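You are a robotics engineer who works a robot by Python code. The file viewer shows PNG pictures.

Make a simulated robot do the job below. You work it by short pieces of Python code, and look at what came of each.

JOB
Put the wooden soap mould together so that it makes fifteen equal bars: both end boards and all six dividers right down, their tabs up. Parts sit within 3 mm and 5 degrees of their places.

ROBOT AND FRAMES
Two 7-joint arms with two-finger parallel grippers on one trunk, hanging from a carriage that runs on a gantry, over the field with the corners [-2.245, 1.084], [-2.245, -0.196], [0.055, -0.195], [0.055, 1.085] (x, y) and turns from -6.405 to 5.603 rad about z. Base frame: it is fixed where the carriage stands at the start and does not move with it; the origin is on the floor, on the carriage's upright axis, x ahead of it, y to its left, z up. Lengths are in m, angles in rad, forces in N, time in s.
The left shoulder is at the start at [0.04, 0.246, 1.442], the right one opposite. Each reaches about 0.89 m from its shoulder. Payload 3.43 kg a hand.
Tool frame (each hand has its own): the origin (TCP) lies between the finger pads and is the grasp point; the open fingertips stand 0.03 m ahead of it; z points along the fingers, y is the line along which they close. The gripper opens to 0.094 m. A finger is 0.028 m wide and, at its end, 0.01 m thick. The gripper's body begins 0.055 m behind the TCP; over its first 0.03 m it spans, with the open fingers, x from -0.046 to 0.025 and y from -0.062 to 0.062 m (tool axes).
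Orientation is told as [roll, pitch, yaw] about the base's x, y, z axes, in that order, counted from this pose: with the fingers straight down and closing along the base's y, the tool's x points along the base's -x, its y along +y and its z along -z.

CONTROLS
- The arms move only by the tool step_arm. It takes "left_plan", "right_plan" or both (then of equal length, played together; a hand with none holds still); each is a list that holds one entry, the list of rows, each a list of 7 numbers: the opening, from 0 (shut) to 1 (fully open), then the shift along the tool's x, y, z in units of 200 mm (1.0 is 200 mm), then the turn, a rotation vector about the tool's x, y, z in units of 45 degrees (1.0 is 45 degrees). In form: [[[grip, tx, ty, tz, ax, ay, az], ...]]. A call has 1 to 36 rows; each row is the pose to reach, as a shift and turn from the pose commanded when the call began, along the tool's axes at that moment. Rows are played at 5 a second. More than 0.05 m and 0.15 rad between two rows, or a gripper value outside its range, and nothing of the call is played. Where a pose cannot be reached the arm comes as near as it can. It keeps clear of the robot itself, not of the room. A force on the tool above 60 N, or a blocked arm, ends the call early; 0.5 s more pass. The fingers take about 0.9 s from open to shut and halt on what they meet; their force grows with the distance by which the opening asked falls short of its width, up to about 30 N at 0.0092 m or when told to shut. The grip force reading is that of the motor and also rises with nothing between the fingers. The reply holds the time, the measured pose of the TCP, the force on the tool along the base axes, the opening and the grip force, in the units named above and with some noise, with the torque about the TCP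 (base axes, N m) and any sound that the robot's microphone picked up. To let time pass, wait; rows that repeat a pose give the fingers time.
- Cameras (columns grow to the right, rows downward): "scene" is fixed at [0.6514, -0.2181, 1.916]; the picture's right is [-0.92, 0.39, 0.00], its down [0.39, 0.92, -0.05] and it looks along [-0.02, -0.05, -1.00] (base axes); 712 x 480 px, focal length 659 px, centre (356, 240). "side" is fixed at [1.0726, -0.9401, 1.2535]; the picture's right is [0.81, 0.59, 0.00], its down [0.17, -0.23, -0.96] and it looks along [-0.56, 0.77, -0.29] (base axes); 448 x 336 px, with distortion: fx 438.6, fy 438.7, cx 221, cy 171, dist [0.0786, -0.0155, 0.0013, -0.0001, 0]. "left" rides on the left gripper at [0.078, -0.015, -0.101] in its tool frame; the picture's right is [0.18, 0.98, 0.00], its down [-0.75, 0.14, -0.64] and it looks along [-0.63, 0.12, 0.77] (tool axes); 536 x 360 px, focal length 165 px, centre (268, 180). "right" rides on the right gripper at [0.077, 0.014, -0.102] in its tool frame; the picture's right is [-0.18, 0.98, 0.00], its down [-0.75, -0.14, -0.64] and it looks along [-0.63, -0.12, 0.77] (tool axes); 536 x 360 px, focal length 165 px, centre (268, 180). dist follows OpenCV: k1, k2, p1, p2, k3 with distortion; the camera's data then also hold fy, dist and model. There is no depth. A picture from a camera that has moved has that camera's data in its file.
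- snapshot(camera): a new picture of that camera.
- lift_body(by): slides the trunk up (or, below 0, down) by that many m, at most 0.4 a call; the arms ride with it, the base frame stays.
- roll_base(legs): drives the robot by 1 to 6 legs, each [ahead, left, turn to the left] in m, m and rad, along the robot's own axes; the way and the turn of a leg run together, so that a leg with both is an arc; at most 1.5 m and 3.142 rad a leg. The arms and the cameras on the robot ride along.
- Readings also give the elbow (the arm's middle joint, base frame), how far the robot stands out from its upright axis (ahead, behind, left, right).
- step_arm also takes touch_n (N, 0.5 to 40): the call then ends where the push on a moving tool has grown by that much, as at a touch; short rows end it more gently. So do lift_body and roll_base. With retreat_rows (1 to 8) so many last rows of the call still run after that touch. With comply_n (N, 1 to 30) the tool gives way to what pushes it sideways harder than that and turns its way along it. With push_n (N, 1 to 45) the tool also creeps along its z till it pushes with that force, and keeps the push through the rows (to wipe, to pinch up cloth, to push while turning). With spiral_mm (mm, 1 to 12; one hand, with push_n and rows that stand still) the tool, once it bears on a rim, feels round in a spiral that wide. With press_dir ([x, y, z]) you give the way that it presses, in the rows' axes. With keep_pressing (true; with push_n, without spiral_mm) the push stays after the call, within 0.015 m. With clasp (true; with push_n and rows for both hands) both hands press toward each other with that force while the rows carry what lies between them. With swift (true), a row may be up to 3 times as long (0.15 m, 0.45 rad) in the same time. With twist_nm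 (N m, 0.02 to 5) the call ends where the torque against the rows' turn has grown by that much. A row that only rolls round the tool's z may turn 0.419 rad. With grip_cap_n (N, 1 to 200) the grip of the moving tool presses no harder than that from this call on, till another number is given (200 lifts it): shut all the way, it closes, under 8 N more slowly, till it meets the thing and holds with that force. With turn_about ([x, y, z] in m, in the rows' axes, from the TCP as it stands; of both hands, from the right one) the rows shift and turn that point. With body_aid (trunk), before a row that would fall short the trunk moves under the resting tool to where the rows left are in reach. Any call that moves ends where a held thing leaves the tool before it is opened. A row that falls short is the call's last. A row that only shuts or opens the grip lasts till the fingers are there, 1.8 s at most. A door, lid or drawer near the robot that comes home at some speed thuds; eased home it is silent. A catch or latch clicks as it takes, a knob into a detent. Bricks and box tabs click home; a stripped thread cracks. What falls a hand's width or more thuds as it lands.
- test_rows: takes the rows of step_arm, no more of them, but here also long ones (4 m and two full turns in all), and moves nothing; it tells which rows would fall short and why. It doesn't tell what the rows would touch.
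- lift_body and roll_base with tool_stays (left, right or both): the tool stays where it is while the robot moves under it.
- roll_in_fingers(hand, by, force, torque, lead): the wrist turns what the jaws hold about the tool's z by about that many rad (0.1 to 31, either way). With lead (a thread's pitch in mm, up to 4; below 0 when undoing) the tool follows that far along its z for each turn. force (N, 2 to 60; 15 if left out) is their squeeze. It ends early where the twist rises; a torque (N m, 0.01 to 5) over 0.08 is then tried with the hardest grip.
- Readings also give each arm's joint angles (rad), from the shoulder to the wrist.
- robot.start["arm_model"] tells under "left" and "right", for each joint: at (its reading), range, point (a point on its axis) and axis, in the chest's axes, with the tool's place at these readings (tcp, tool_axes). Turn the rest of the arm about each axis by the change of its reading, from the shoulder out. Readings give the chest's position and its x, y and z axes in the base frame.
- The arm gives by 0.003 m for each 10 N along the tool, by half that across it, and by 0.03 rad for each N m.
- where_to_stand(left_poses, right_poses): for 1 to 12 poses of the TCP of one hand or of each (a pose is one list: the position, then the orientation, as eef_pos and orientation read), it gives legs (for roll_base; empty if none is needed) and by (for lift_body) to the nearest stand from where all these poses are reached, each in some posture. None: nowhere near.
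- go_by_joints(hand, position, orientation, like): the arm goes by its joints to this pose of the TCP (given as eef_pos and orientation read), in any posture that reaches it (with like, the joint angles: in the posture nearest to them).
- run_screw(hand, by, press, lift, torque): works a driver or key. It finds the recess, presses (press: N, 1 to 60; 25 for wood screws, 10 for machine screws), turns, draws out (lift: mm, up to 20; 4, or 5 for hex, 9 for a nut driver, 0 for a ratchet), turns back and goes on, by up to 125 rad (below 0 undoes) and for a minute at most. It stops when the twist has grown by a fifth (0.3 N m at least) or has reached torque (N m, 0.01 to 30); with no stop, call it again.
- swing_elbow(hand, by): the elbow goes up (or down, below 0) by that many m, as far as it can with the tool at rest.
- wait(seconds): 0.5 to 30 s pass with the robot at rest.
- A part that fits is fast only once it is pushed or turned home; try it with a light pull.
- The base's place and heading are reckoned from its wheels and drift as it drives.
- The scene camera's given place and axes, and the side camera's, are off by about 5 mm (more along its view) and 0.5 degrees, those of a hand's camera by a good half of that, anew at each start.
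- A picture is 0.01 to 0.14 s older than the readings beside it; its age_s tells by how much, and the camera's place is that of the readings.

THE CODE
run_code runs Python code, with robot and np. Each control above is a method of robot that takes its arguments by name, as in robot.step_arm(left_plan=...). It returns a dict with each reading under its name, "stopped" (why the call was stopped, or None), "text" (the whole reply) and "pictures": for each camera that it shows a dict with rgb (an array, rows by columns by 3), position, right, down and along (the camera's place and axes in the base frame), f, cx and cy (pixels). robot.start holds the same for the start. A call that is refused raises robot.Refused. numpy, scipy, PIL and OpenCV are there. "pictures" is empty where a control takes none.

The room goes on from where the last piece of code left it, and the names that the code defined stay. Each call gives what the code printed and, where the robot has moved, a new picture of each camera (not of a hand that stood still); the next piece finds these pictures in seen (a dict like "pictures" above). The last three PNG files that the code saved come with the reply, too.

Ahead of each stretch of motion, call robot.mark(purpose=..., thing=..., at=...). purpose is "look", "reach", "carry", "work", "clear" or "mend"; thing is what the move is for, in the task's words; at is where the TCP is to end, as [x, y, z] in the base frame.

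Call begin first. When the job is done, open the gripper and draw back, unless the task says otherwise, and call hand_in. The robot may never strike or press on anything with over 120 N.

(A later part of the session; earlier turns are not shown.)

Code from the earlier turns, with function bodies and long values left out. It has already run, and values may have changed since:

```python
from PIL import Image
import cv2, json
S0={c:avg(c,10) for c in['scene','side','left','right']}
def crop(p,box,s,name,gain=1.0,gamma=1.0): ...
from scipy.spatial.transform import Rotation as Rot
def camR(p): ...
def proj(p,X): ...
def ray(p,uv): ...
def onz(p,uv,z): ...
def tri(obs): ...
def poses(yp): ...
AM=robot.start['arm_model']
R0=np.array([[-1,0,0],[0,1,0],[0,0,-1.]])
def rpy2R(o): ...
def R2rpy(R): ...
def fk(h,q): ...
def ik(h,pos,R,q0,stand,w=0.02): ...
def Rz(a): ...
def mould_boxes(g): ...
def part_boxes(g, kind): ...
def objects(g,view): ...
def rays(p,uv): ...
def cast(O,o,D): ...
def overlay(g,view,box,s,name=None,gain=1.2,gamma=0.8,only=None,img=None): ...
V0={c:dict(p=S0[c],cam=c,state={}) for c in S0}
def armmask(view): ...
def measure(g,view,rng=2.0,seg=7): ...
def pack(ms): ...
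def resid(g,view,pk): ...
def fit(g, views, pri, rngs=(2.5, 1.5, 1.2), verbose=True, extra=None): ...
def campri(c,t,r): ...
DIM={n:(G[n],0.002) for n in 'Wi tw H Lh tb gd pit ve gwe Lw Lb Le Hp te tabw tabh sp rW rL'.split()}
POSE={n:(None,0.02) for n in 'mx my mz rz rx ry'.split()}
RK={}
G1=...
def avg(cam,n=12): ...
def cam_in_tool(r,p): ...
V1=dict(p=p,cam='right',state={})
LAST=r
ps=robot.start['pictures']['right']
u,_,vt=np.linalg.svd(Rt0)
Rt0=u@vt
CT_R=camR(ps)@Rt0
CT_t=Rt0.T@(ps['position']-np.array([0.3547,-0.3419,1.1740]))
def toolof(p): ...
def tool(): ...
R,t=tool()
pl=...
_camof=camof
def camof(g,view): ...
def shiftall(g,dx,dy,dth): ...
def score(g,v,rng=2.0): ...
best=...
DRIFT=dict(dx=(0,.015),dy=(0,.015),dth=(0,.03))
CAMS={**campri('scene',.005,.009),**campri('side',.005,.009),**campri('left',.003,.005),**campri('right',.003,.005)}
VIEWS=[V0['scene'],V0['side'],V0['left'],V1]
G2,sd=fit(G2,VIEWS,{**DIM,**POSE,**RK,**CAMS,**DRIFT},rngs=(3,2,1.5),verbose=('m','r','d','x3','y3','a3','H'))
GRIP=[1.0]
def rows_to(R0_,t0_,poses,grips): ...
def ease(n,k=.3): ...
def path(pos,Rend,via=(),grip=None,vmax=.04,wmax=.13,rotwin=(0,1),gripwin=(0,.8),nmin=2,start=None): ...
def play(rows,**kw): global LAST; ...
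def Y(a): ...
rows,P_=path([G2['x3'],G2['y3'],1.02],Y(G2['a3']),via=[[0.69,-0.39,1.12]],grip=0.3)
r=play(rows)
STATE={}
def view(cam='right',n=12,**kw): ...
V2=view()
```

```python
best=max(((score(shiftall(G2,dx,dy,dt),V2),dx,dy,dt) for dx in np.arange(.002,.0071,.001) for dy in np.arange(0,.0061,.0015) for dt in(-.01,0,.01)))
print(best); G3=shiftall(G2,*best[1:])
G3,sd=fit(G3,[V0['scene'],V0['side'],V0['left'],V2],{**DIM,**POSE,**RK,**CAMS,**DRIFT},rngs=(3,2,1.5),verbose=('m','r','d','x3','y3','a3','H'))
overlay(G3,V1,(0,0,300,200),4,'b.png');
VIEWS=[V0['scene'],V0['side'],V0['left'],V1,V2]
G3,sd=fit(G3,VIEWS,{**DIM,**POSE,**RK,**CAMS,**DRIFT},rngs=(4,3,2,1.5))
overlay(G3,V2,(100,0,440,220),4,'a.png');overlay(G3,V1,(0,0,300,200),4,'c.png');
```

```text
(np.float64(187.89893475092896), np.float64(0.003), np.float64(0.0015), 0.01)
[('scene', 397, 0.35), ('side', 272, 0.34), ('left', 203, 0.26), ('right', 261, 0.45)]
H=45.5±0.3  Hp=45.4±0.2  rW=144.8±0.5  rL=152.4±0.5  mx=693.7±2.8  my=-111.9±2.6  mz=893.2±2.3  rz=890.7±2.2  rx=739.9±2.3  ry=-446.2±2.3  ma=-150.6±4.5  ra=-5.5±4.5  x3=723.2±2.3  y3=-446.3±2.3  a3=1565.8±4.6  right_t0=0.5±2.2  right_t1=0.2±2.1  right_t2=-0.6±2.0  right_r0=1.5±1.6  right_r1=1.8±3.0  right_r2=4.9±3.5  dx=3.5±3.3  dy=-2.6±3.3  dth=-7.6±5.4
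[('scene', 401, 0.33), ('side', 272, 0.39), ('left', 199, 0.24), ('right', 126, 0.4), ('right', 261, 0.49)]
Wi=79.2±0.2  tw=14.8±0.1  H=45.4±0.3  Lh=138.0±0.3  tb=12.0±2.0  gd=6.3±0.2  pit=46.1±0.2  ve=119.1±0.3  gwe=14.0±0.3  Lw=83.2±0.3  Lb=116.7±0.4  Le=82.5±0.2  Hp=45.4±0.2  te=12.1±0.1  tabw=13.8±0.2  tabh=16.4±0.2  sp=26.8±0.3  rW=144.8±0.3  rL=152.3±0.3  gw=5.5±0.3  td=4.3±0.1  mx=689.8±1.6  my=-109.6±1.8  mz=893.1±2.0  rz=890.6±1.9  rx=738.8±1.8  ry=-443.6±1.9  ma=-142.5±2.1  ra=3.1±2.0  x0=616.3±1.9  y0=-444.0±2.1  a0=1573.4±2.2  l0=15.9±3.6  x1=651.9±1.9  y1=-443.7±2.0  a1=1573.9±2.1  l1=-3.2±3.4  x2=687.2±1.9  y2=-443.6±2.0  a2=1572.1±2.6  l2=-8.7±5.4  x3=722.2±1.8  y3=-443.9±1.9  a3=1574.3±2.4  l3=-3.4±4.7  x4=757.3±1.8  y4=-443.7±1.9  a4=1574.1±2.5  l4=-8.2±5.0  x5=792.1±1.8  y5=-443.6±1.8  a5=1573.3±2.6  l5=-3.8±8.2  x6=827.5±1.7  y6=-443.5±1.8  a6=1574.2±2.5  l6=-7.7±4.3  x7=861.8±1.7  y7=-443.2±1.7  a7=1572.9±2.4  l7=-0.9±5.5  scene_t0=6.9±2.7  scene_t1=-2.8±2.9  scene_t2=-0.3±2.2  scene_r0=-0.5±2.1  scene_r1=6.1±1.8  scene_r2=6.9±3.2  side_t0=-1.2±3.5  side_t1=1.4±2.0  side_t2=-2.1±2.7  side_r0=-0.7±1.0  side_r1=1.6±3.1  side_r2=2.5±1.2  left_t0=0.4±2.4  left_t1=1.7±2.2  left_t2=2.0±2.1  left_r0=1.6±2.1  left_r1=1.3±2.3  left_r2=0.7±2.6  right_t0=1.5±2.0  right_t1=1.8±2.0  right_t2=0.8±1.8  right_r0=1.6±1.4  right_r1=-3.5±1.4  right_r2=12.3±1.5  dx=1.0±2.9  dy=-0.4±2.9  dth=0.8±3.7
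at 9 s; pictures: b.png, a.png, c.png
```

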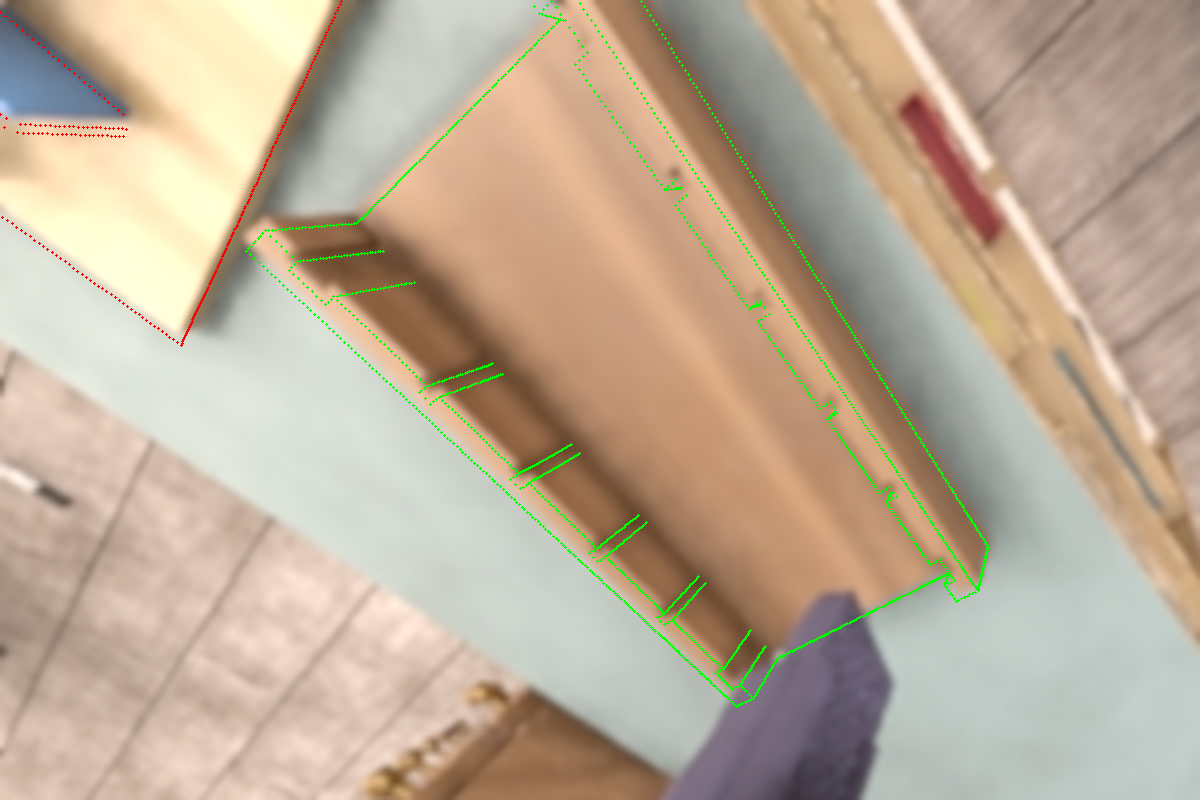

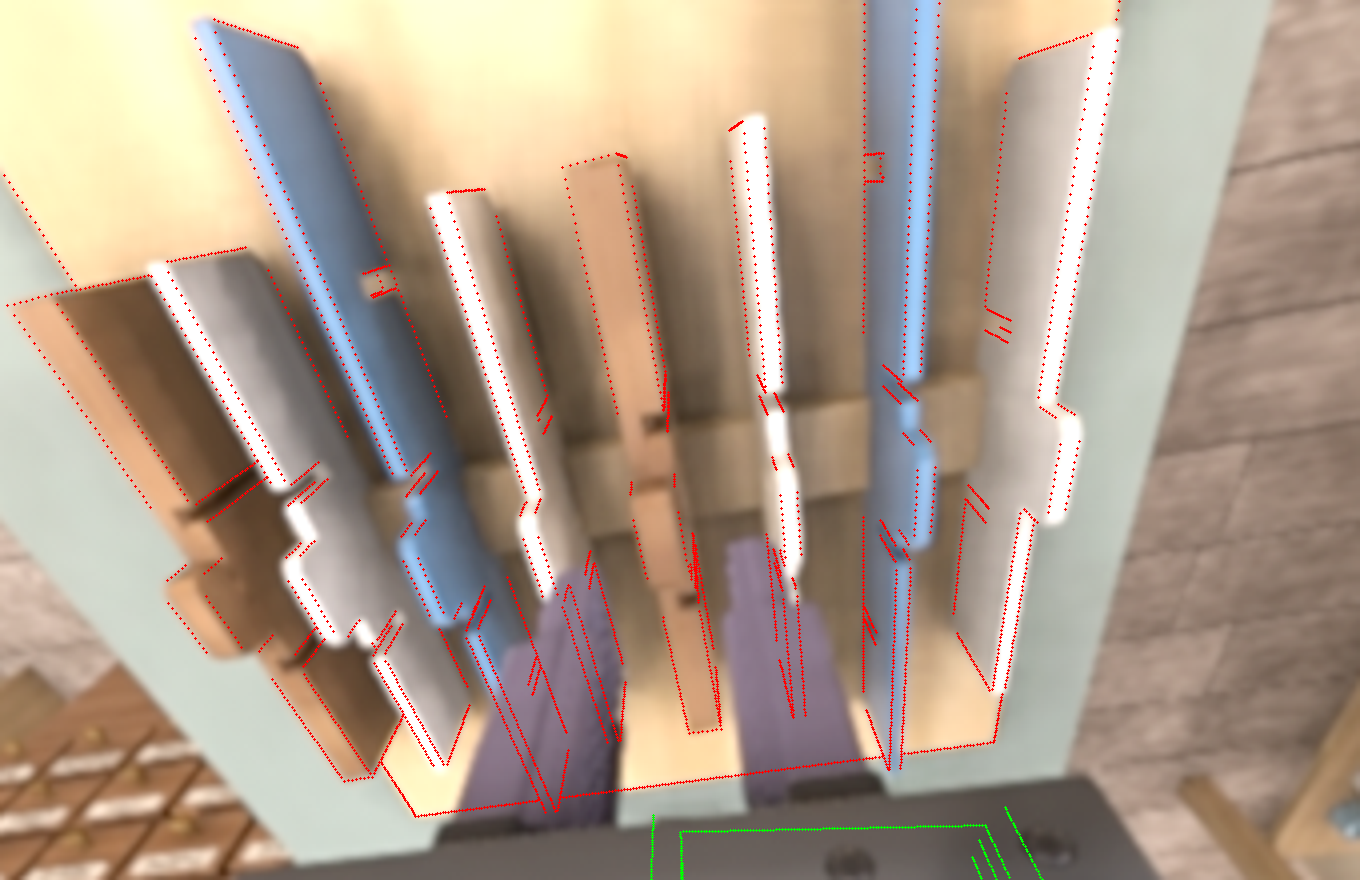

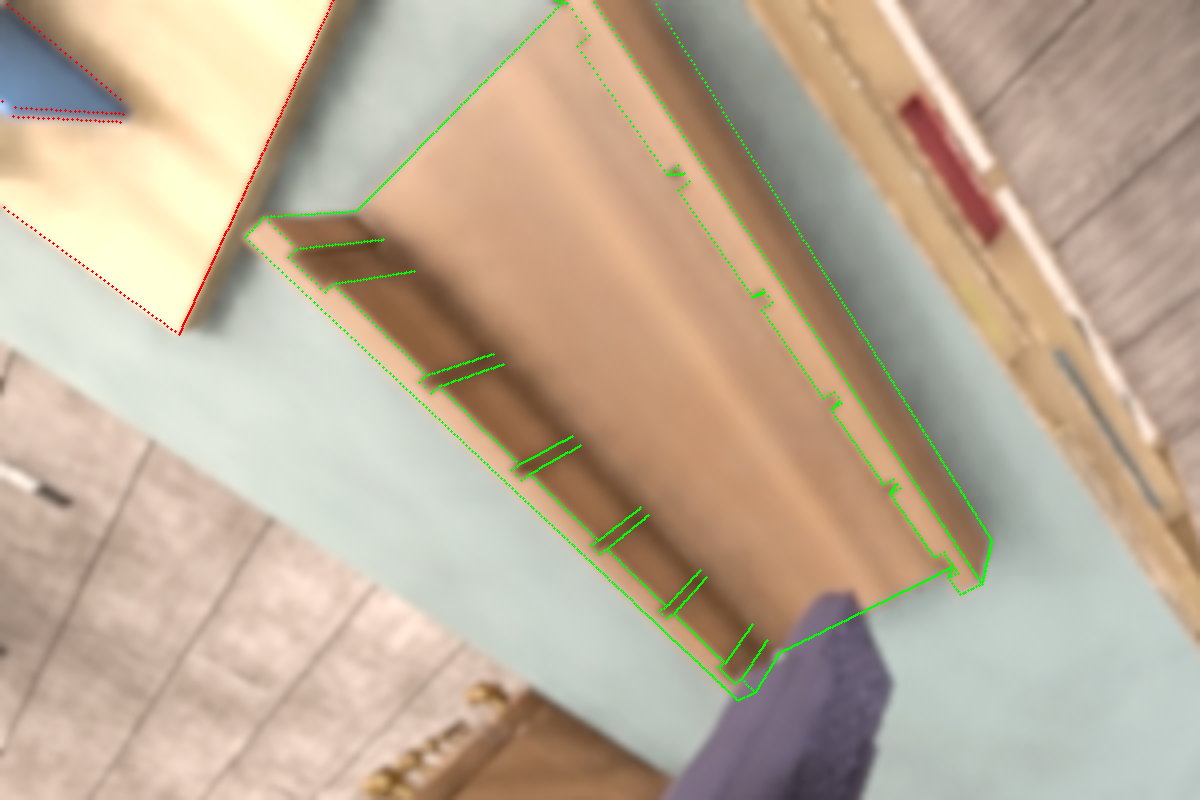

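```python
G=G3
rows,_=path([G['x3'],G['y3'],0.954],Y(G['a3']),via=[[G['x3'],G['y3'],1.0]],vmax=.016,rotwin=(0,.5))
r=play(rows)
V3=view()
VIEWS=[V0['scene'],V0['side'],V0['left'],V1,V2,V3]
overlay(G,V3,(100,0,440,220),4,'a.png');
G4,sd=fit(G,VIEWS,{**DIM,**POSE,**RK,**CAMS,**DRIFT},rngs=(4,3,2,1.5))
overlay(G4,V3,(100,0,440,220),4,'b.png');
s=avg('side',4); crop(s,(150,150,330,310),6,'c.png',1.2,.8)
```

```text
rows 6 stop None | tool [ 0.7214 -0.4444  0.9524] [ 0.0001 -0.0033  1.5735] | F [0.3, 0.3, 0.3] M [0.03, 0.03, 0.02] w 0.0278 gf 0.0 t 10.7
["right joints allow a turn about the tool's z of: [2.094, -4.363]"]
[('scene', 399, 0.33), ('side', 269, 0.48), ('left', 201, 0.35), ('right', 127, 0.53), ('right', 235, 1.13), ('right', 314, 0.73)]
Wi=79.4±0.1  tw=14.8±0.1  H=45.6±0.3  Lh=138.7±0.2  tb=12.0±2.0  gd=6.4±0.2  pit=46.4±0.2  ve=119.6±0.3  gwe=14.0±0.3  Lw=83.5±0.2  Lb=117.5±0.4  Le=82.9±0.2  Hp=45.6±0.1  te=12.3±0.1  tabw=13.7±0.1  tabh=16.4±0.1  sp=26.7±0.2  rW=145.4±0.2  rL=153.1±0.3  gw=5.3±0.2  td=4.5±0.0  mx=685.5±1.1  my=-113.0±1.7  mz=890.2±1.9  rz=887.7±1.9  rx=735.5±1.4  ry=-448.3±1.8  ma=-138.8±1.9  ra=6.4±1.9  x0=612.1±1.4  y0=-449.3±2.0  a0=1574.4±2.0  l0=21.8±2.4  x1=648.3±1.4  y1=-448.4±1.9  a1=1576.5±1.9  l1=-2.1±3.5  x2=683.5±1.4  y2=-448.4±1.9  a2=1577.9±2.2  l2=0.0±4.4  x3=718.8±1.4  y3=-448.7±1.8  a3=1578.1±2.1  l3=-0.4±3.4  x4=754.8±1.4  y4=-448.4±1.7  a4=1578.8±2.2  l4=-18.2±3.8  x5=789.2±1.4  y5=-448.2±1.7  a5=1579.3±2.4  l5=-2.9±8.0  x6=824.8±1.3  y6=-447.7±1.6  a6=1576.0±2.3  l6=-9.7±4.2  x7=858.9±1.3  y7=-447.4±1.6  a7=1570.9±2.3  l7=4.3±5.2  scene_t0=5.9±2.7  scene_t1=-1.9±2.9  scene_t2=-2.1±2.0  scene_r0=-1.8±2.1  scene_r1=4.6±1.7  scene_r2=7.1±3.2  side_t0=-1.8±3.5  side_t1=3.3±2.0  side_t2=-5.3±2.5  side_r0=-0.4±1.0  side_r1=1.9±3.1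  side_r2=2.7±1.2  left_t0=1.5±2.4  left_t1=0.1±2.2  left_t2=2.4±2.1  left_r0=1.2±2.1  left_r1=1.1±2.4  left_r2=0.4±2.6  right_t0=2.2±1.6  right_t1=-1.4±1.9  right_t2=-2.0±1.7  right_r0=-5.0±0.9  right_r1=-9.1±1.1  right_r2=13.0±1.5  dx=-2.6±2.6  dy=-4.2±2.9  dth=3.8±3.6
at 11 s; pictures: scene, right, side, a.png, b.png, c.png
```

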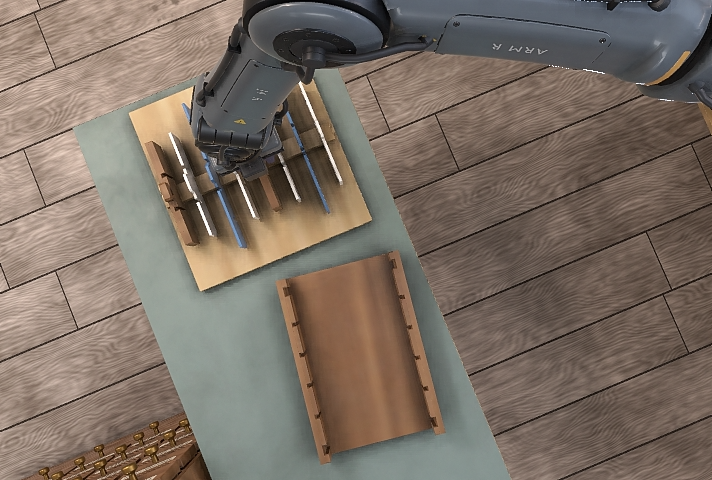

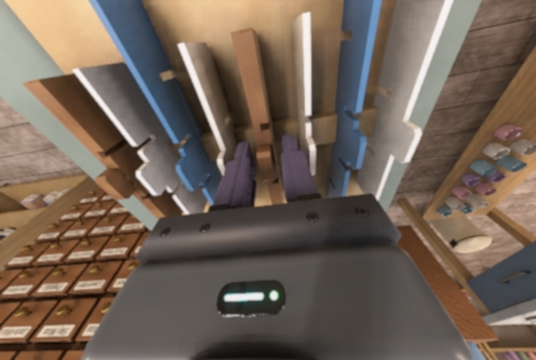

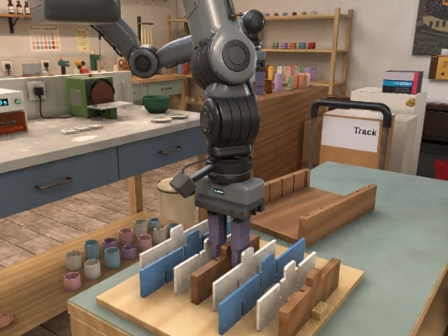

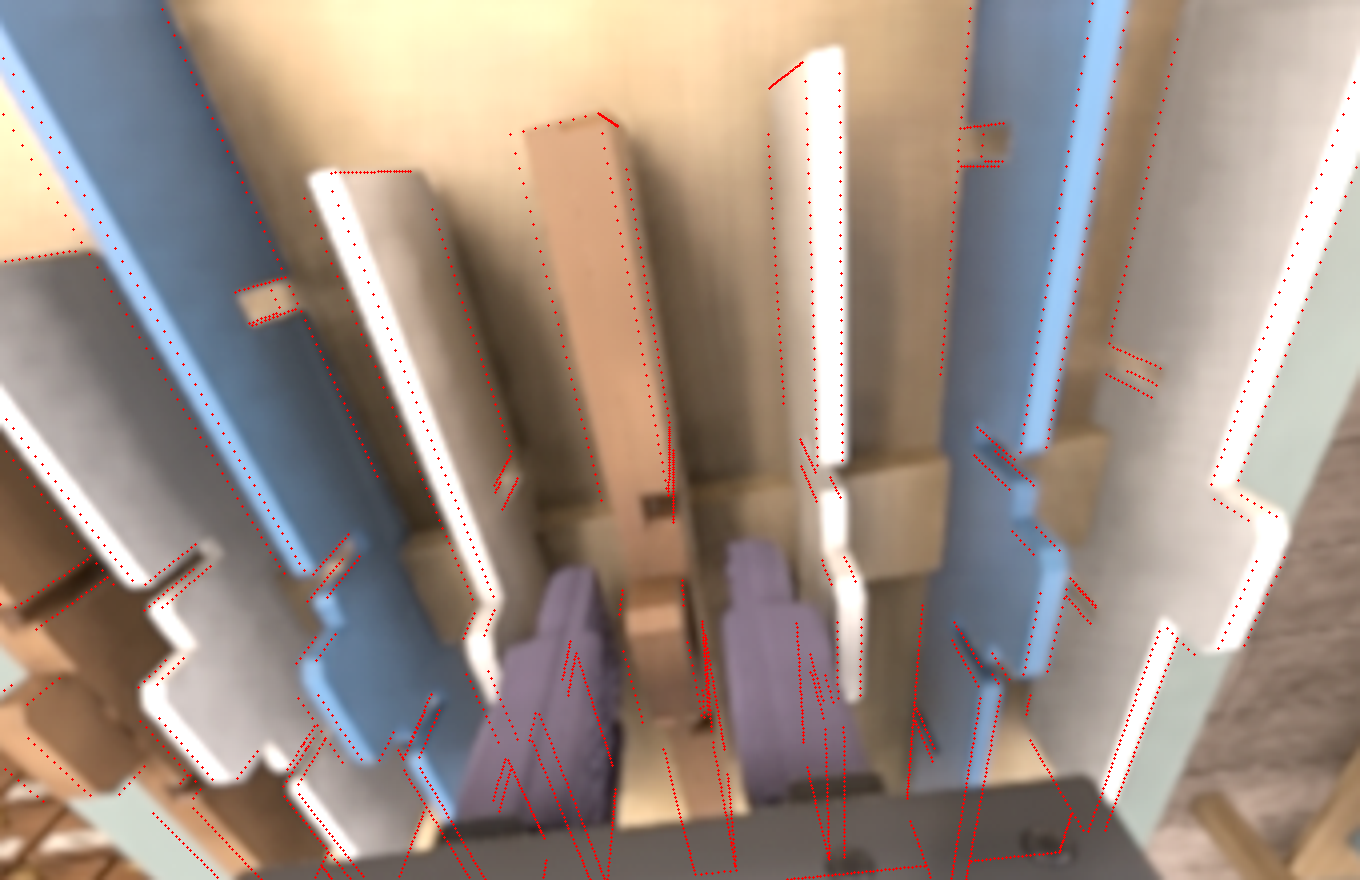

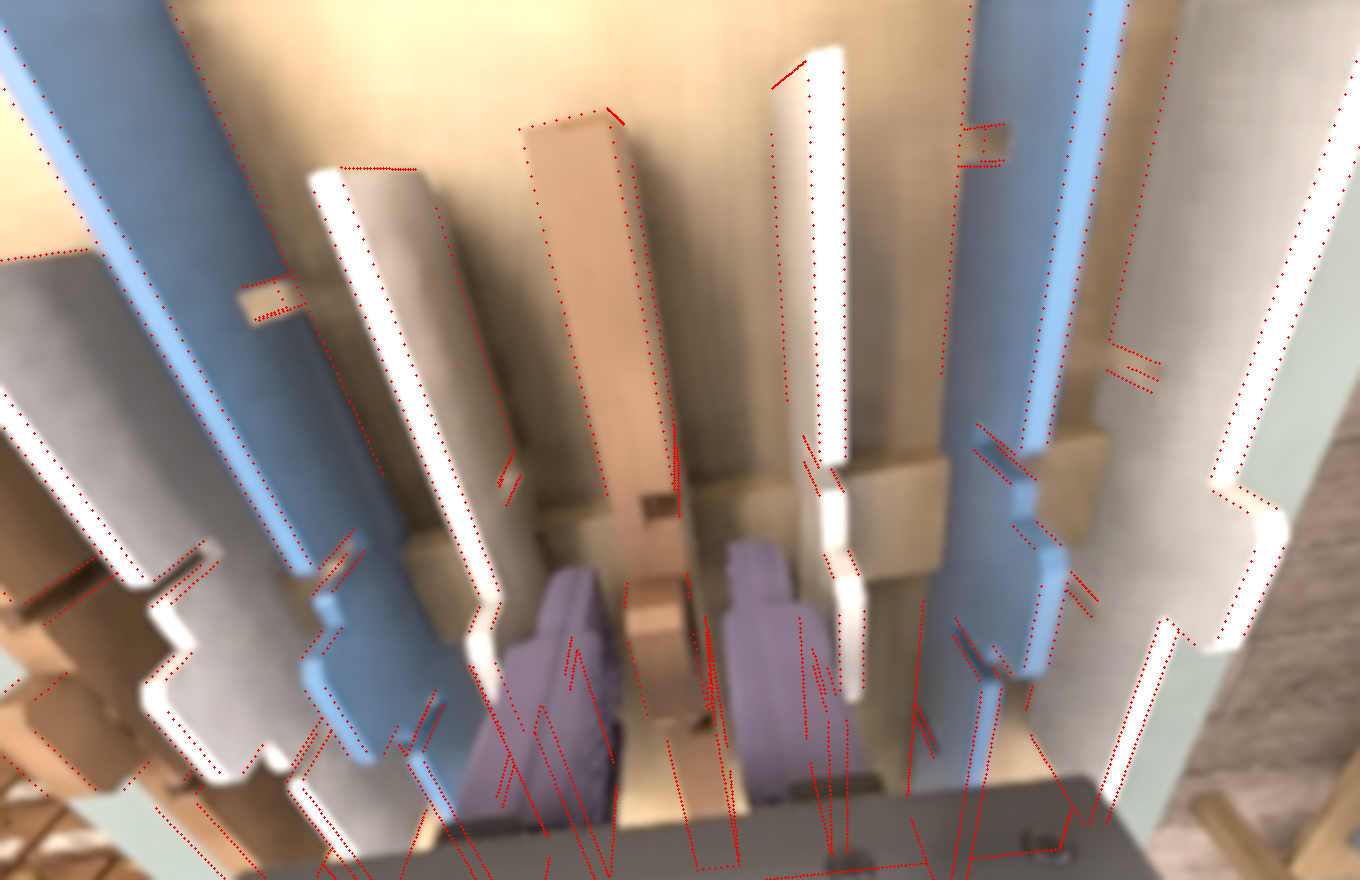

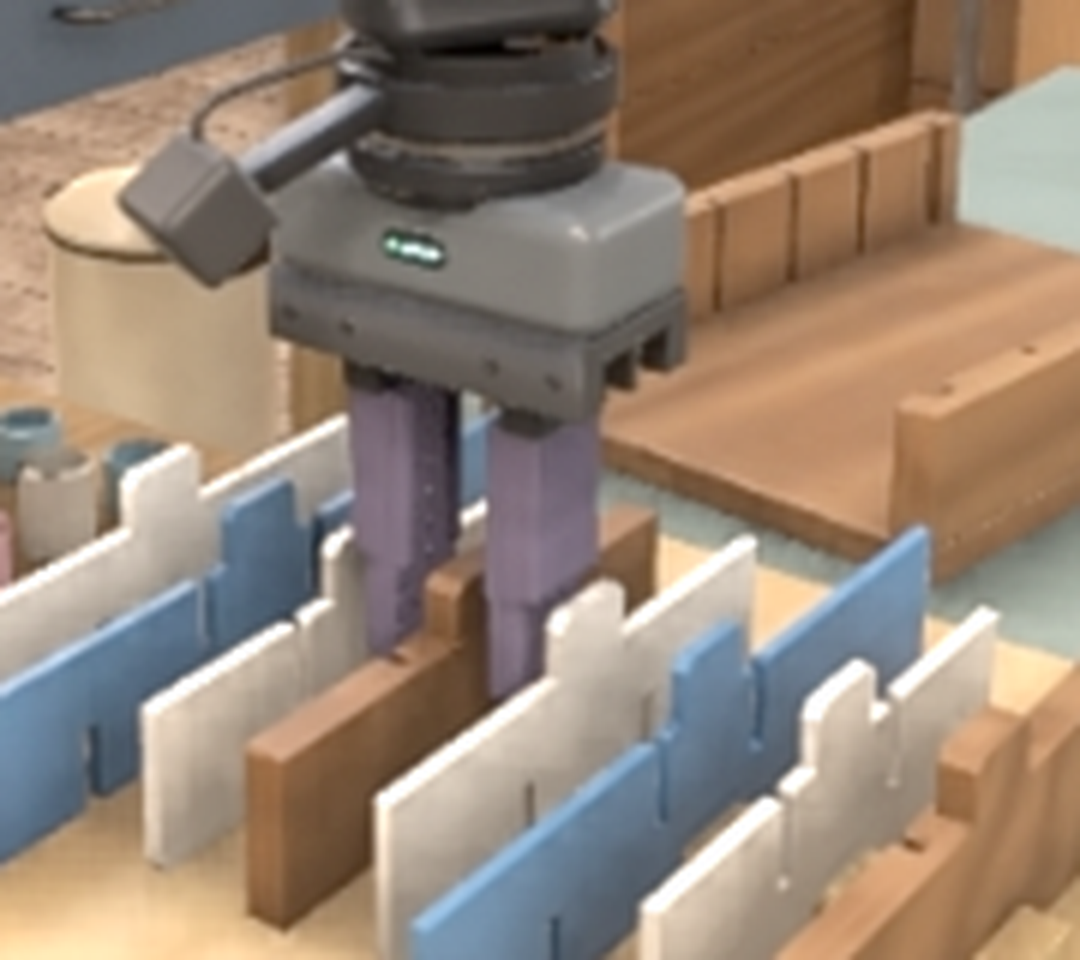

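```python
CH=np.array([0.0549,-0.1918,1.4422]); CHa=1.1288
def fkw(q):
    t,R,_=fk('right',q); return Rz(CHa)@R,Rz(CHa)@t+CH
V1['id']='1';V2['id']='2';V3['id']='3'
V1['q']=[-0.579,2.258,0.272,2.295,-0.895,0.164,2.651]; V2['q']=[0.187,1.965,-1.614,1.651,-0.159,0.309,1.072]; V3['q']=LAST['right_joint angles']
_camof2=camof
def vtool(g,view):
    R,t=view['tool']; i=view.get('id','')
    return Rot.from_rotvec([g.get(f'v{i}_r{k}',0) for k in range(3)]).as_matrix()@R, t+[g.get(f'v{i}_t{k}',0) for k in range(3)]
def camof(g,view):
    if view['cam']!='right': return _camof2(g,view)
    R,t=vtool(g,view); q={k:v for k,v in view['p'].items() if k not in('rgb','f32')}
    d=np.array([g.get('right_t%d'%k,0) for k in range(3)]); w=np.array([g.get('right_r%d'%k,0) for k in range(3)])
    Rc=CT_R@R.T; q['position']=t+R@CT_t+Rc.T@d; q['right'],q['down'],q['along']=Rot.from_rotvec(w).as_matrix()@Rc
    return q
V1['tool']=toolof(V1['p'])
VP={}
for i in '123': VP.update(campri('v'+i,.0012,.003))
G4,sd=fit(G3,VIEWS,{**DIM,**POSE,**RK,**CAMS,**DRIFT,**VP},rngs=(4,3,2,1.5))
for v in(V1,V2,V3):
    R,t=vtool(G4,v); print('vis',t,R2rpy(R)); R,t=v['tool']; print('cam',t,R2rpy(R)); R,t=fkw(v['q']); print('fk ',t,R2rpy(R))
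print(LAST['right_eef_pos'],LAST['right_orientation'],LAST['chest position'],LAST['chest axes'])
print('cmd delta',np.array([G['x3'],G['y3'],.954])-V2['tool'][1],np.array([0,0,G['a3']])-R2rpy(V2['tool'][0]))
overlay(G4,V3,(100,0,440,220),4,'b.png');overlay(G4,V2,(100,0,440,220),4,'a.png');
```

```text
[('scene', 398, 0.3), ('side', 265, 0.43), ('left', 197, 0.27), ('right', 124, 0.41), ('right', 260, 0.42), ('right', 323, 0.67)]
Wi=79.2±0.2  tw=14.8±0.1  H=45.4±0.3  Lh=138.1±0.4  tb=12.0±2.0  gd=6.3±0.2  pit=46.2±0.2  ve=119.1±0.4  gwe=14.0±0.3  Lw=83.1±0.3  Lb=116.8±0.4  Le=82.6±0.2  Hp=45.3±0.2  te=12.2±0.1  tabw=13.8±0.1  tabh=16.4±0.1  sp=26.5±0.2  rW=144.9±0.4  rL=152.5±0.4  gw=5.3±0.2  td=4.5±0.0  mx=690.4±2.1  my=-110.0±2.1  mz=892.7±2.1  rz=890.2±2.1  rx=738.3±2.1  ry=-444.4±2.1  ma=-145.6±3.1  ra=-0.5±3.1  x0=615.5±2.2  y0=-444.3±2.2  a0=1569.5±3.2  l0=19.6±2.4  x1=651.4±2.2  y1=-444.0±2.2  a1=1569.9±3.2  l1=-3.1±3.4  x2=685.7±2.1  y2=-444.0±2.1  a2=1570.5±3.3  l2=10.9±3.6  x3=721.6±2.1  y3=-444.5±2.1  a3=1570.8±3.3  l3=-3.4±3.3  x4=757.6±2.1  y4=-444.5±2.1  a4=1570.6±3.3  l4=-23.6±3.8  x5=791.6±2.1  y5=-444.6±2.1  a5=1570.4±3.4  l5=-1.9±7.6  x6=827.2±2.1  y6=-444.6±2.0  a6=1571.2±3.3  l6=-10.7±4.2  x7=861.3±2.1  y7=-444.4±2.0  a7=1569.4±3.3  l7=2.5±4.9  scene_t0=7.1±2.7  scene_t1=-2.7±2.9  scene_t2=-0.4±2.4  scene_r0=-0.5±2.1  scene_r1=6.3±1.8  scene_r2=6.6±3.2  side_t0=-1.1±3.5  side_t1=2.0±2.1  side_t2=-2.4±3.0  side_r0=-1.1±1.0  side_r1=1.7±3.1  side_r2=2.3±1.2  left_t0=0.5±2.4  left_t1=1.5±2.2  left_t2=2.3±2.1  left_r0=1.8±2.1  left_r1=1.2±2.4  left_r2=0.5±2.6  right_t0=1.4±2.2  right_t1=1.9±2.1  right_t2=0.2±2.0  right_r0=1.4±2.0  right_r1=-1.5±2.4  right_r2=7.9±2.7  dx=1.1±3.1  dy=-0.9±3.1  dth=-2.3±4.4  v1_t0=0.6±1.1  v1_t1=0.4±1.1  v1_t2=-0.1±0.9  v1_r0=-0.2±2.2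  v1_r1=-0.1±2.1  v1_r2=2.5±1.9  v2_t0=-0.7±0.8  v2_t1=-0.3±0.8  v2_t2=-0.8±0.7  v2_r0=-0.1±2.0  v2_r1=-0.6±1.8  v2_r2=0.5±1.8  v3_t0=0.2±0.8  v3_t1=-0.0±0.8  v3_t2=1.1±0.8  v3_r0=0.2±2.0  v3_r1=-0.8±1.8  v3_r2=-0.6±1.8
vis [ 0.5136 -0.0165  1.1739] [ 0.0008 -0.0011  1.1304]
cam [ 0.513  -0.0169  1.1741] [ 0.001  -0.0012  1.1279]
fk  [ 0.516  -0.0173  1.1746] [ 0.0005 -0.0008  1.1273]
vis [ 0.7187 -0.4472  1.0189] [0.0015 0.004  1.5639]
cam [ 0.7194 -0.4469  1.0197] [0.0021 0.0039 1.5634]
fk  [ 0.7207 -0.4479  1.0199] [0.0032 0.0034 1.5623]
vis [ 0.7216 -0.4445  0.9535] [-0.0007 -0.0035  1.5729]
cam [ 0.7214 -0.4444  0.9524] [ 0.0001 -0.0033  1.5735]
fk  [ 0.7241 -0.4455  0.9551] [-0.0012 -0.0046  1.5709]
[0.7237, -0.443, 0.9536] [0.0, -0.005, 1.573] [0.0548, -0.1918, 1.4425] [[0.427, 0.9043, 0.0], [-0.9043, 0.427, 0.0001], [0.0001, 0.0, 1.0]]
cmd delta [ 0.0028  0.003  -0.0657] [-0.0021 -0.0039  0.0109]
at 11 s; pictures: b.png, a.png
```

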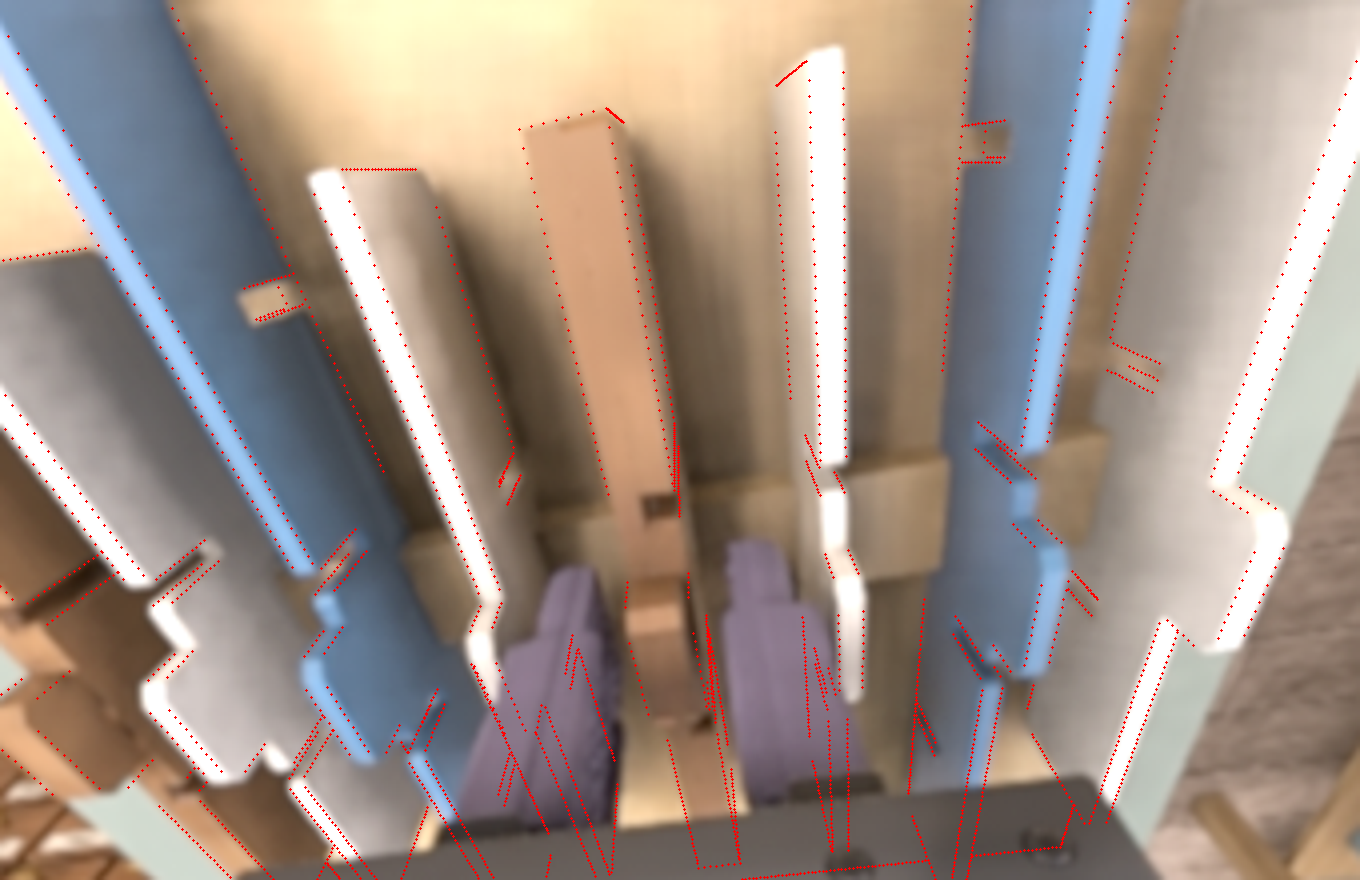

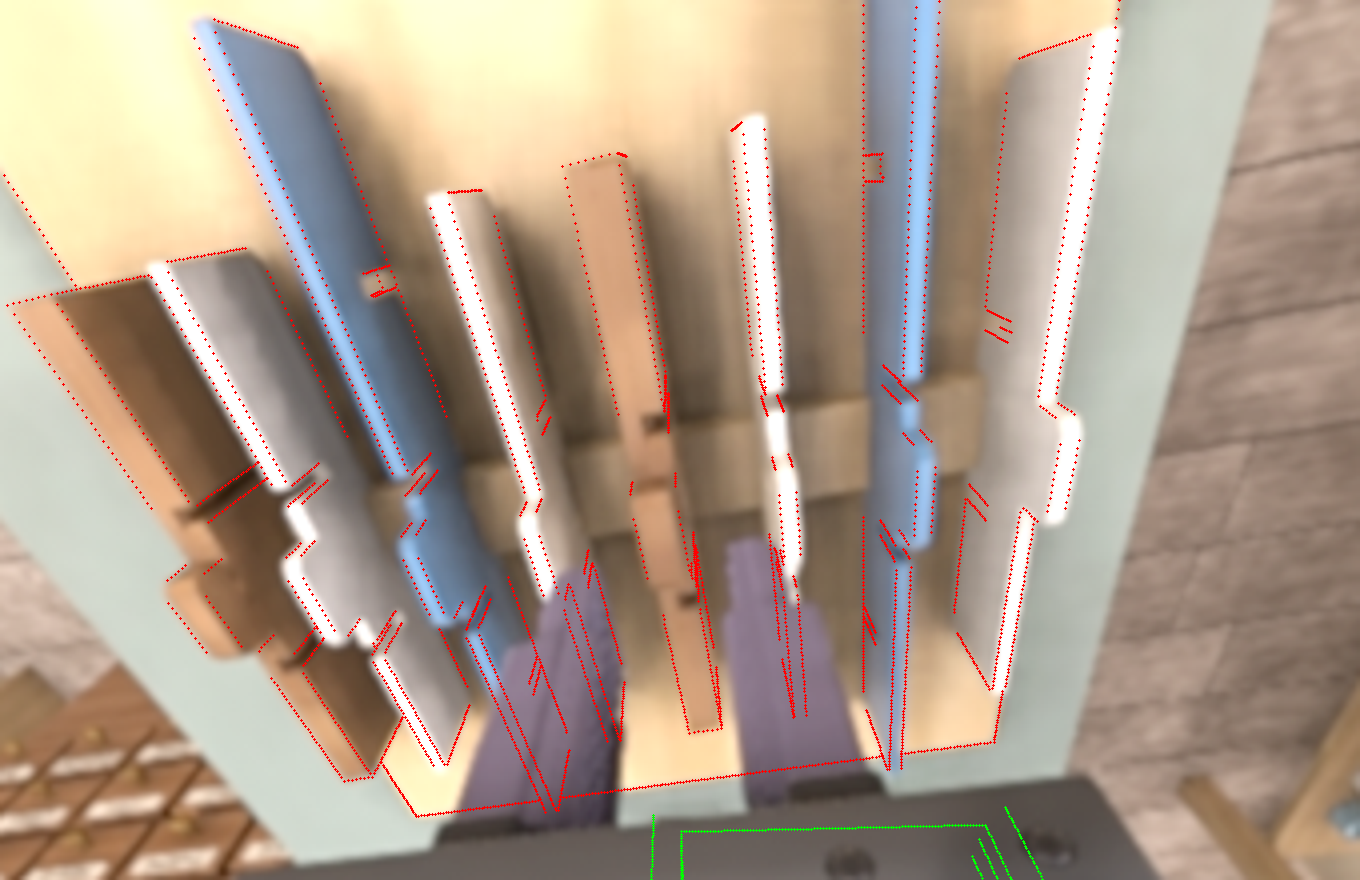

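```python
def toolcam(g):
    v=dict(p=V3['p'],cam='right',tool=(np.eye(3),np.zeros(3))); return camof(g,v)
tc=toolcam(G4); print(tc['position'])
def show(v,w,box,s,name):
    a=(np.clip(v['p']['f32']/255*1.4,0,1)**.8*255).astype(np.uint8)
    im=np.array(Image.fromarray(a).crop(box).resize(((box[2]-box[0])*s,(box[3]-box[1])*s),Image.BICUBIC))
    for sy in(-1,1):
        for x,c in((0.014,(255,255,0)),(-0.014,(0,255,255))):
            for u,vv in (proj(tc,[[x,sy*w/2,z] for z in np.arange(-.05,.0301,.002)])-box[:2])*s: cv2.circle(im,(int(u),int(vv)),1,c,-1)
    Image.fromarray(im).save(name)
show(V1,0.0939,(165,115,385,225),7,'a.png'); show(V2,0.0278,(205,115,330,215),10,'b.png')
```

```text
[ 0.0751  0.0146 -0.1029]
at 11 s; pictures: a.png, b.png
```

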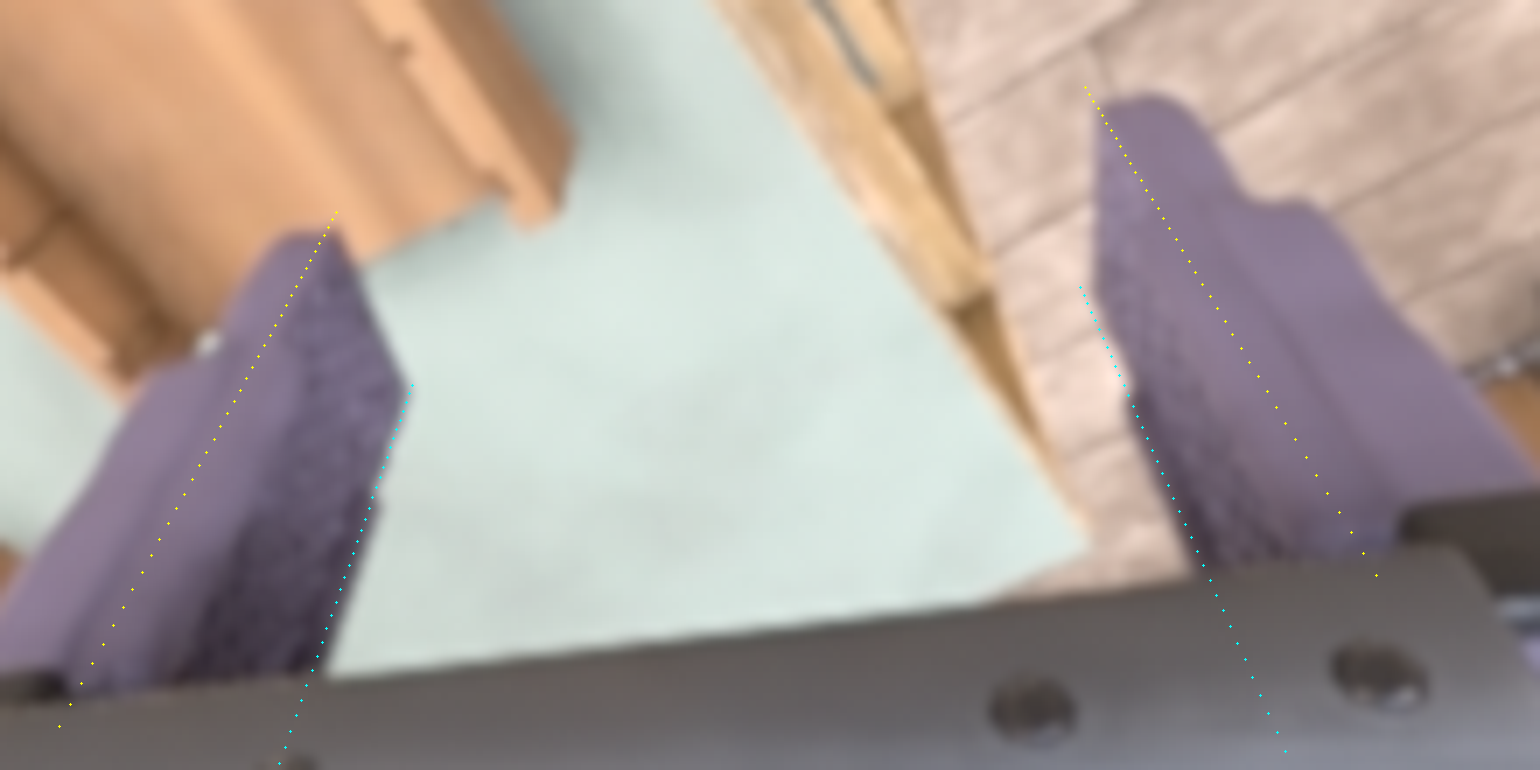

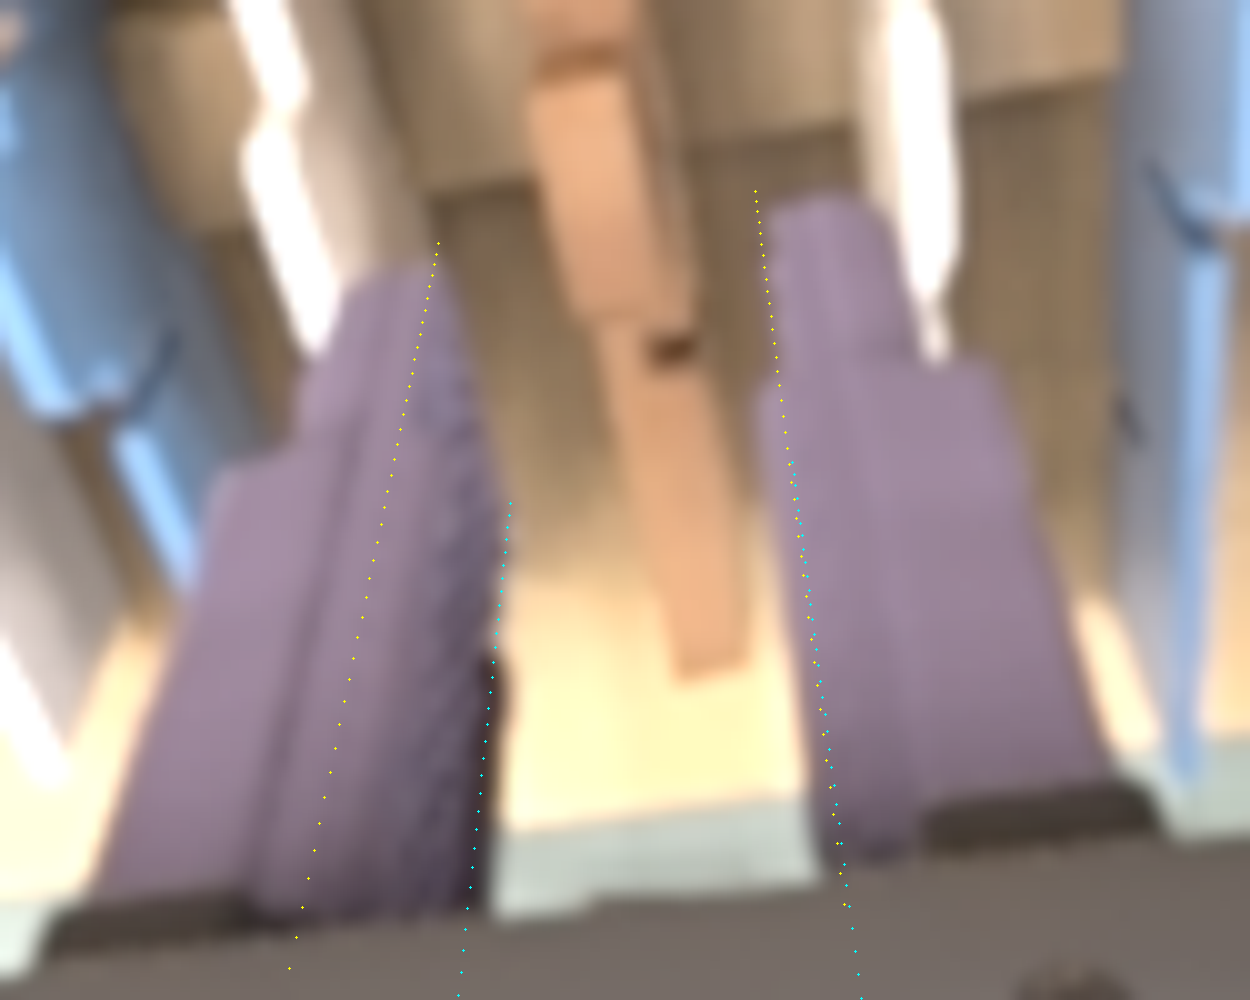

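```python
CHa=1.1294
def compose(C,Ra,ta,Rb,tb): return C[0]@Ra.T@Rb, C[1]+C[0]@Ra.T@(np.array(tb)-ta)
C1=(Y(CHa),np.array([0.5155,-0.0171,1.174]))
C2=compose(C1,*V1['tool'],Y(G2['a3']),[G2['x3'],G2['y3'],1.02]); C3=compose(C2,*V2['tool'],Y(G3['a3']),[G3['x3'],G3['y3'],.954])
def blend(C,q,camtool,wc=.5):
    Rf,tf=fkw(q); R=Rot.from_matrix([Rf,camtool[0]]).mean().as_matrix(); return R,wc*C[1]+(1-wc)*tf
for v,C in((V1,C1),(V2,C2),(V3,C3)):
    v['camtool']=v['tool']; v['cmd']=C; v['tool']=blend(C,v['q'],v['camtool']); print(C[1],R2rpy(C[0]),v['tool'][1],R2rpy(v['tool'][0]))
CMD=C3; LOG=[]
def play(rows,**kw):
    global LAST,CMD
    r=robot.step_arm(right_plan=[rows],**kw); LAST=r; GRIP[0]=rows[-1][0]; R,t=tool(); C0=CMD; w=np.array(rows[-1])
    CMD=(C0[0]@Rot.from_rotvec(w[4:]*np.pi/4).as_matrix(),C0[1]+C0[0]@w[1:4]*.2); Rf,tf=fkw(r['right_joint angles'])
    print('rows',len(rows),'stop',r['stopped'],'t',r['time_s'],'| F',r['right_force'],'M',r['right_moment'],'w',r['right_gripper_width'],'gf',r['right_finger_force'])
    print('  cmd',CMD[1],R2rpy(CMD[0]),'\n  fk ',tf,R2rpy(Rf),'\n  cam',t,R2rpy(R),'\n  eef',r['right_eef_pos'],r['right_orientation'],'q',r['right_joint angles'],'chest',r['chest position'])
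    ex=[l for l in r['text'].split('\n') if not l.startswith(('left_','right_','time_s','trunk travel','robot x','stands out','chest','right joints'))]
    if ex: print(ex)
    LOG.append((rows,CMD,{k:v for k,v in r.items() if k!='pictures'})); return r
_path=path
def path(*a,**k): k.setdefault('start',CMD); return _path(*a,**k)
NV=[3]
def view(n=12,wc=.5,**kw):
    NV[0]+=1; p=avg('right',n); q=LAST['right_joint angles']
    return dict(p=p,cam='right',state=dict(STATE),id=str(NV[0]),q=q,cmd=CMD,camtool=toolof(p),tool=blend(CMD,q,toolof(p),wc),**kw)
robot.mark(purpose='reach',thing='end board',at=[float(x) for x in CMD[1]])
r=play([[0,0,0,0,0,0,0]]*2)
V4=view()
show(V4,0.012,(195,15,340,215),5,'a.png')
```

```text
[ 0.5155 -0.0171  1.174 ] [0.     0.     1.1294] [ 0.5157 -0.017   1.1743] [ 0.0008 -0.001   1.1279]
[ 0.7207 -0.4481  1.0207] [-0.0004  0.0015  1.5661] [ 0.7208 -0.4478  1.0203] [0.0026 0.0036 1.5632]
[ 0.7236 -0.4449  0.955 ] [-0.0025 -0.0024  1.577 ] [ 0.7239 -0.445   0.955 ] [-0.0006 -0.004   1.5725]
rows 2 stop None t 11.7 | F [-0.9, 0.7, -0.2] M [-0.01, 0.0, -0.03] w 0.0133 gf 29.4
  cmd [ 0.7236 -0.4449  0.955 ] [-0.0025 -0.0024  1.577 ] 
  fk  [ 0.7237 -0.4459  0.9549] [-0.0012 -0.0023  1.5786] 
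  cam [ 0.7204 -0.4451  0.9551] [ 0.0003 -0.0038  1.5782] 
  eef [0.7238, -0.4432, 0.9539] [0.001, -0.004, 1.579] q [0.185, 1.784, -1.651, 1.504, -0.108, 0.276, 1.075] chest [0.0549, -0.1918, 1.4425]
at 12 s; pictures: scene, right, side, a.png
```

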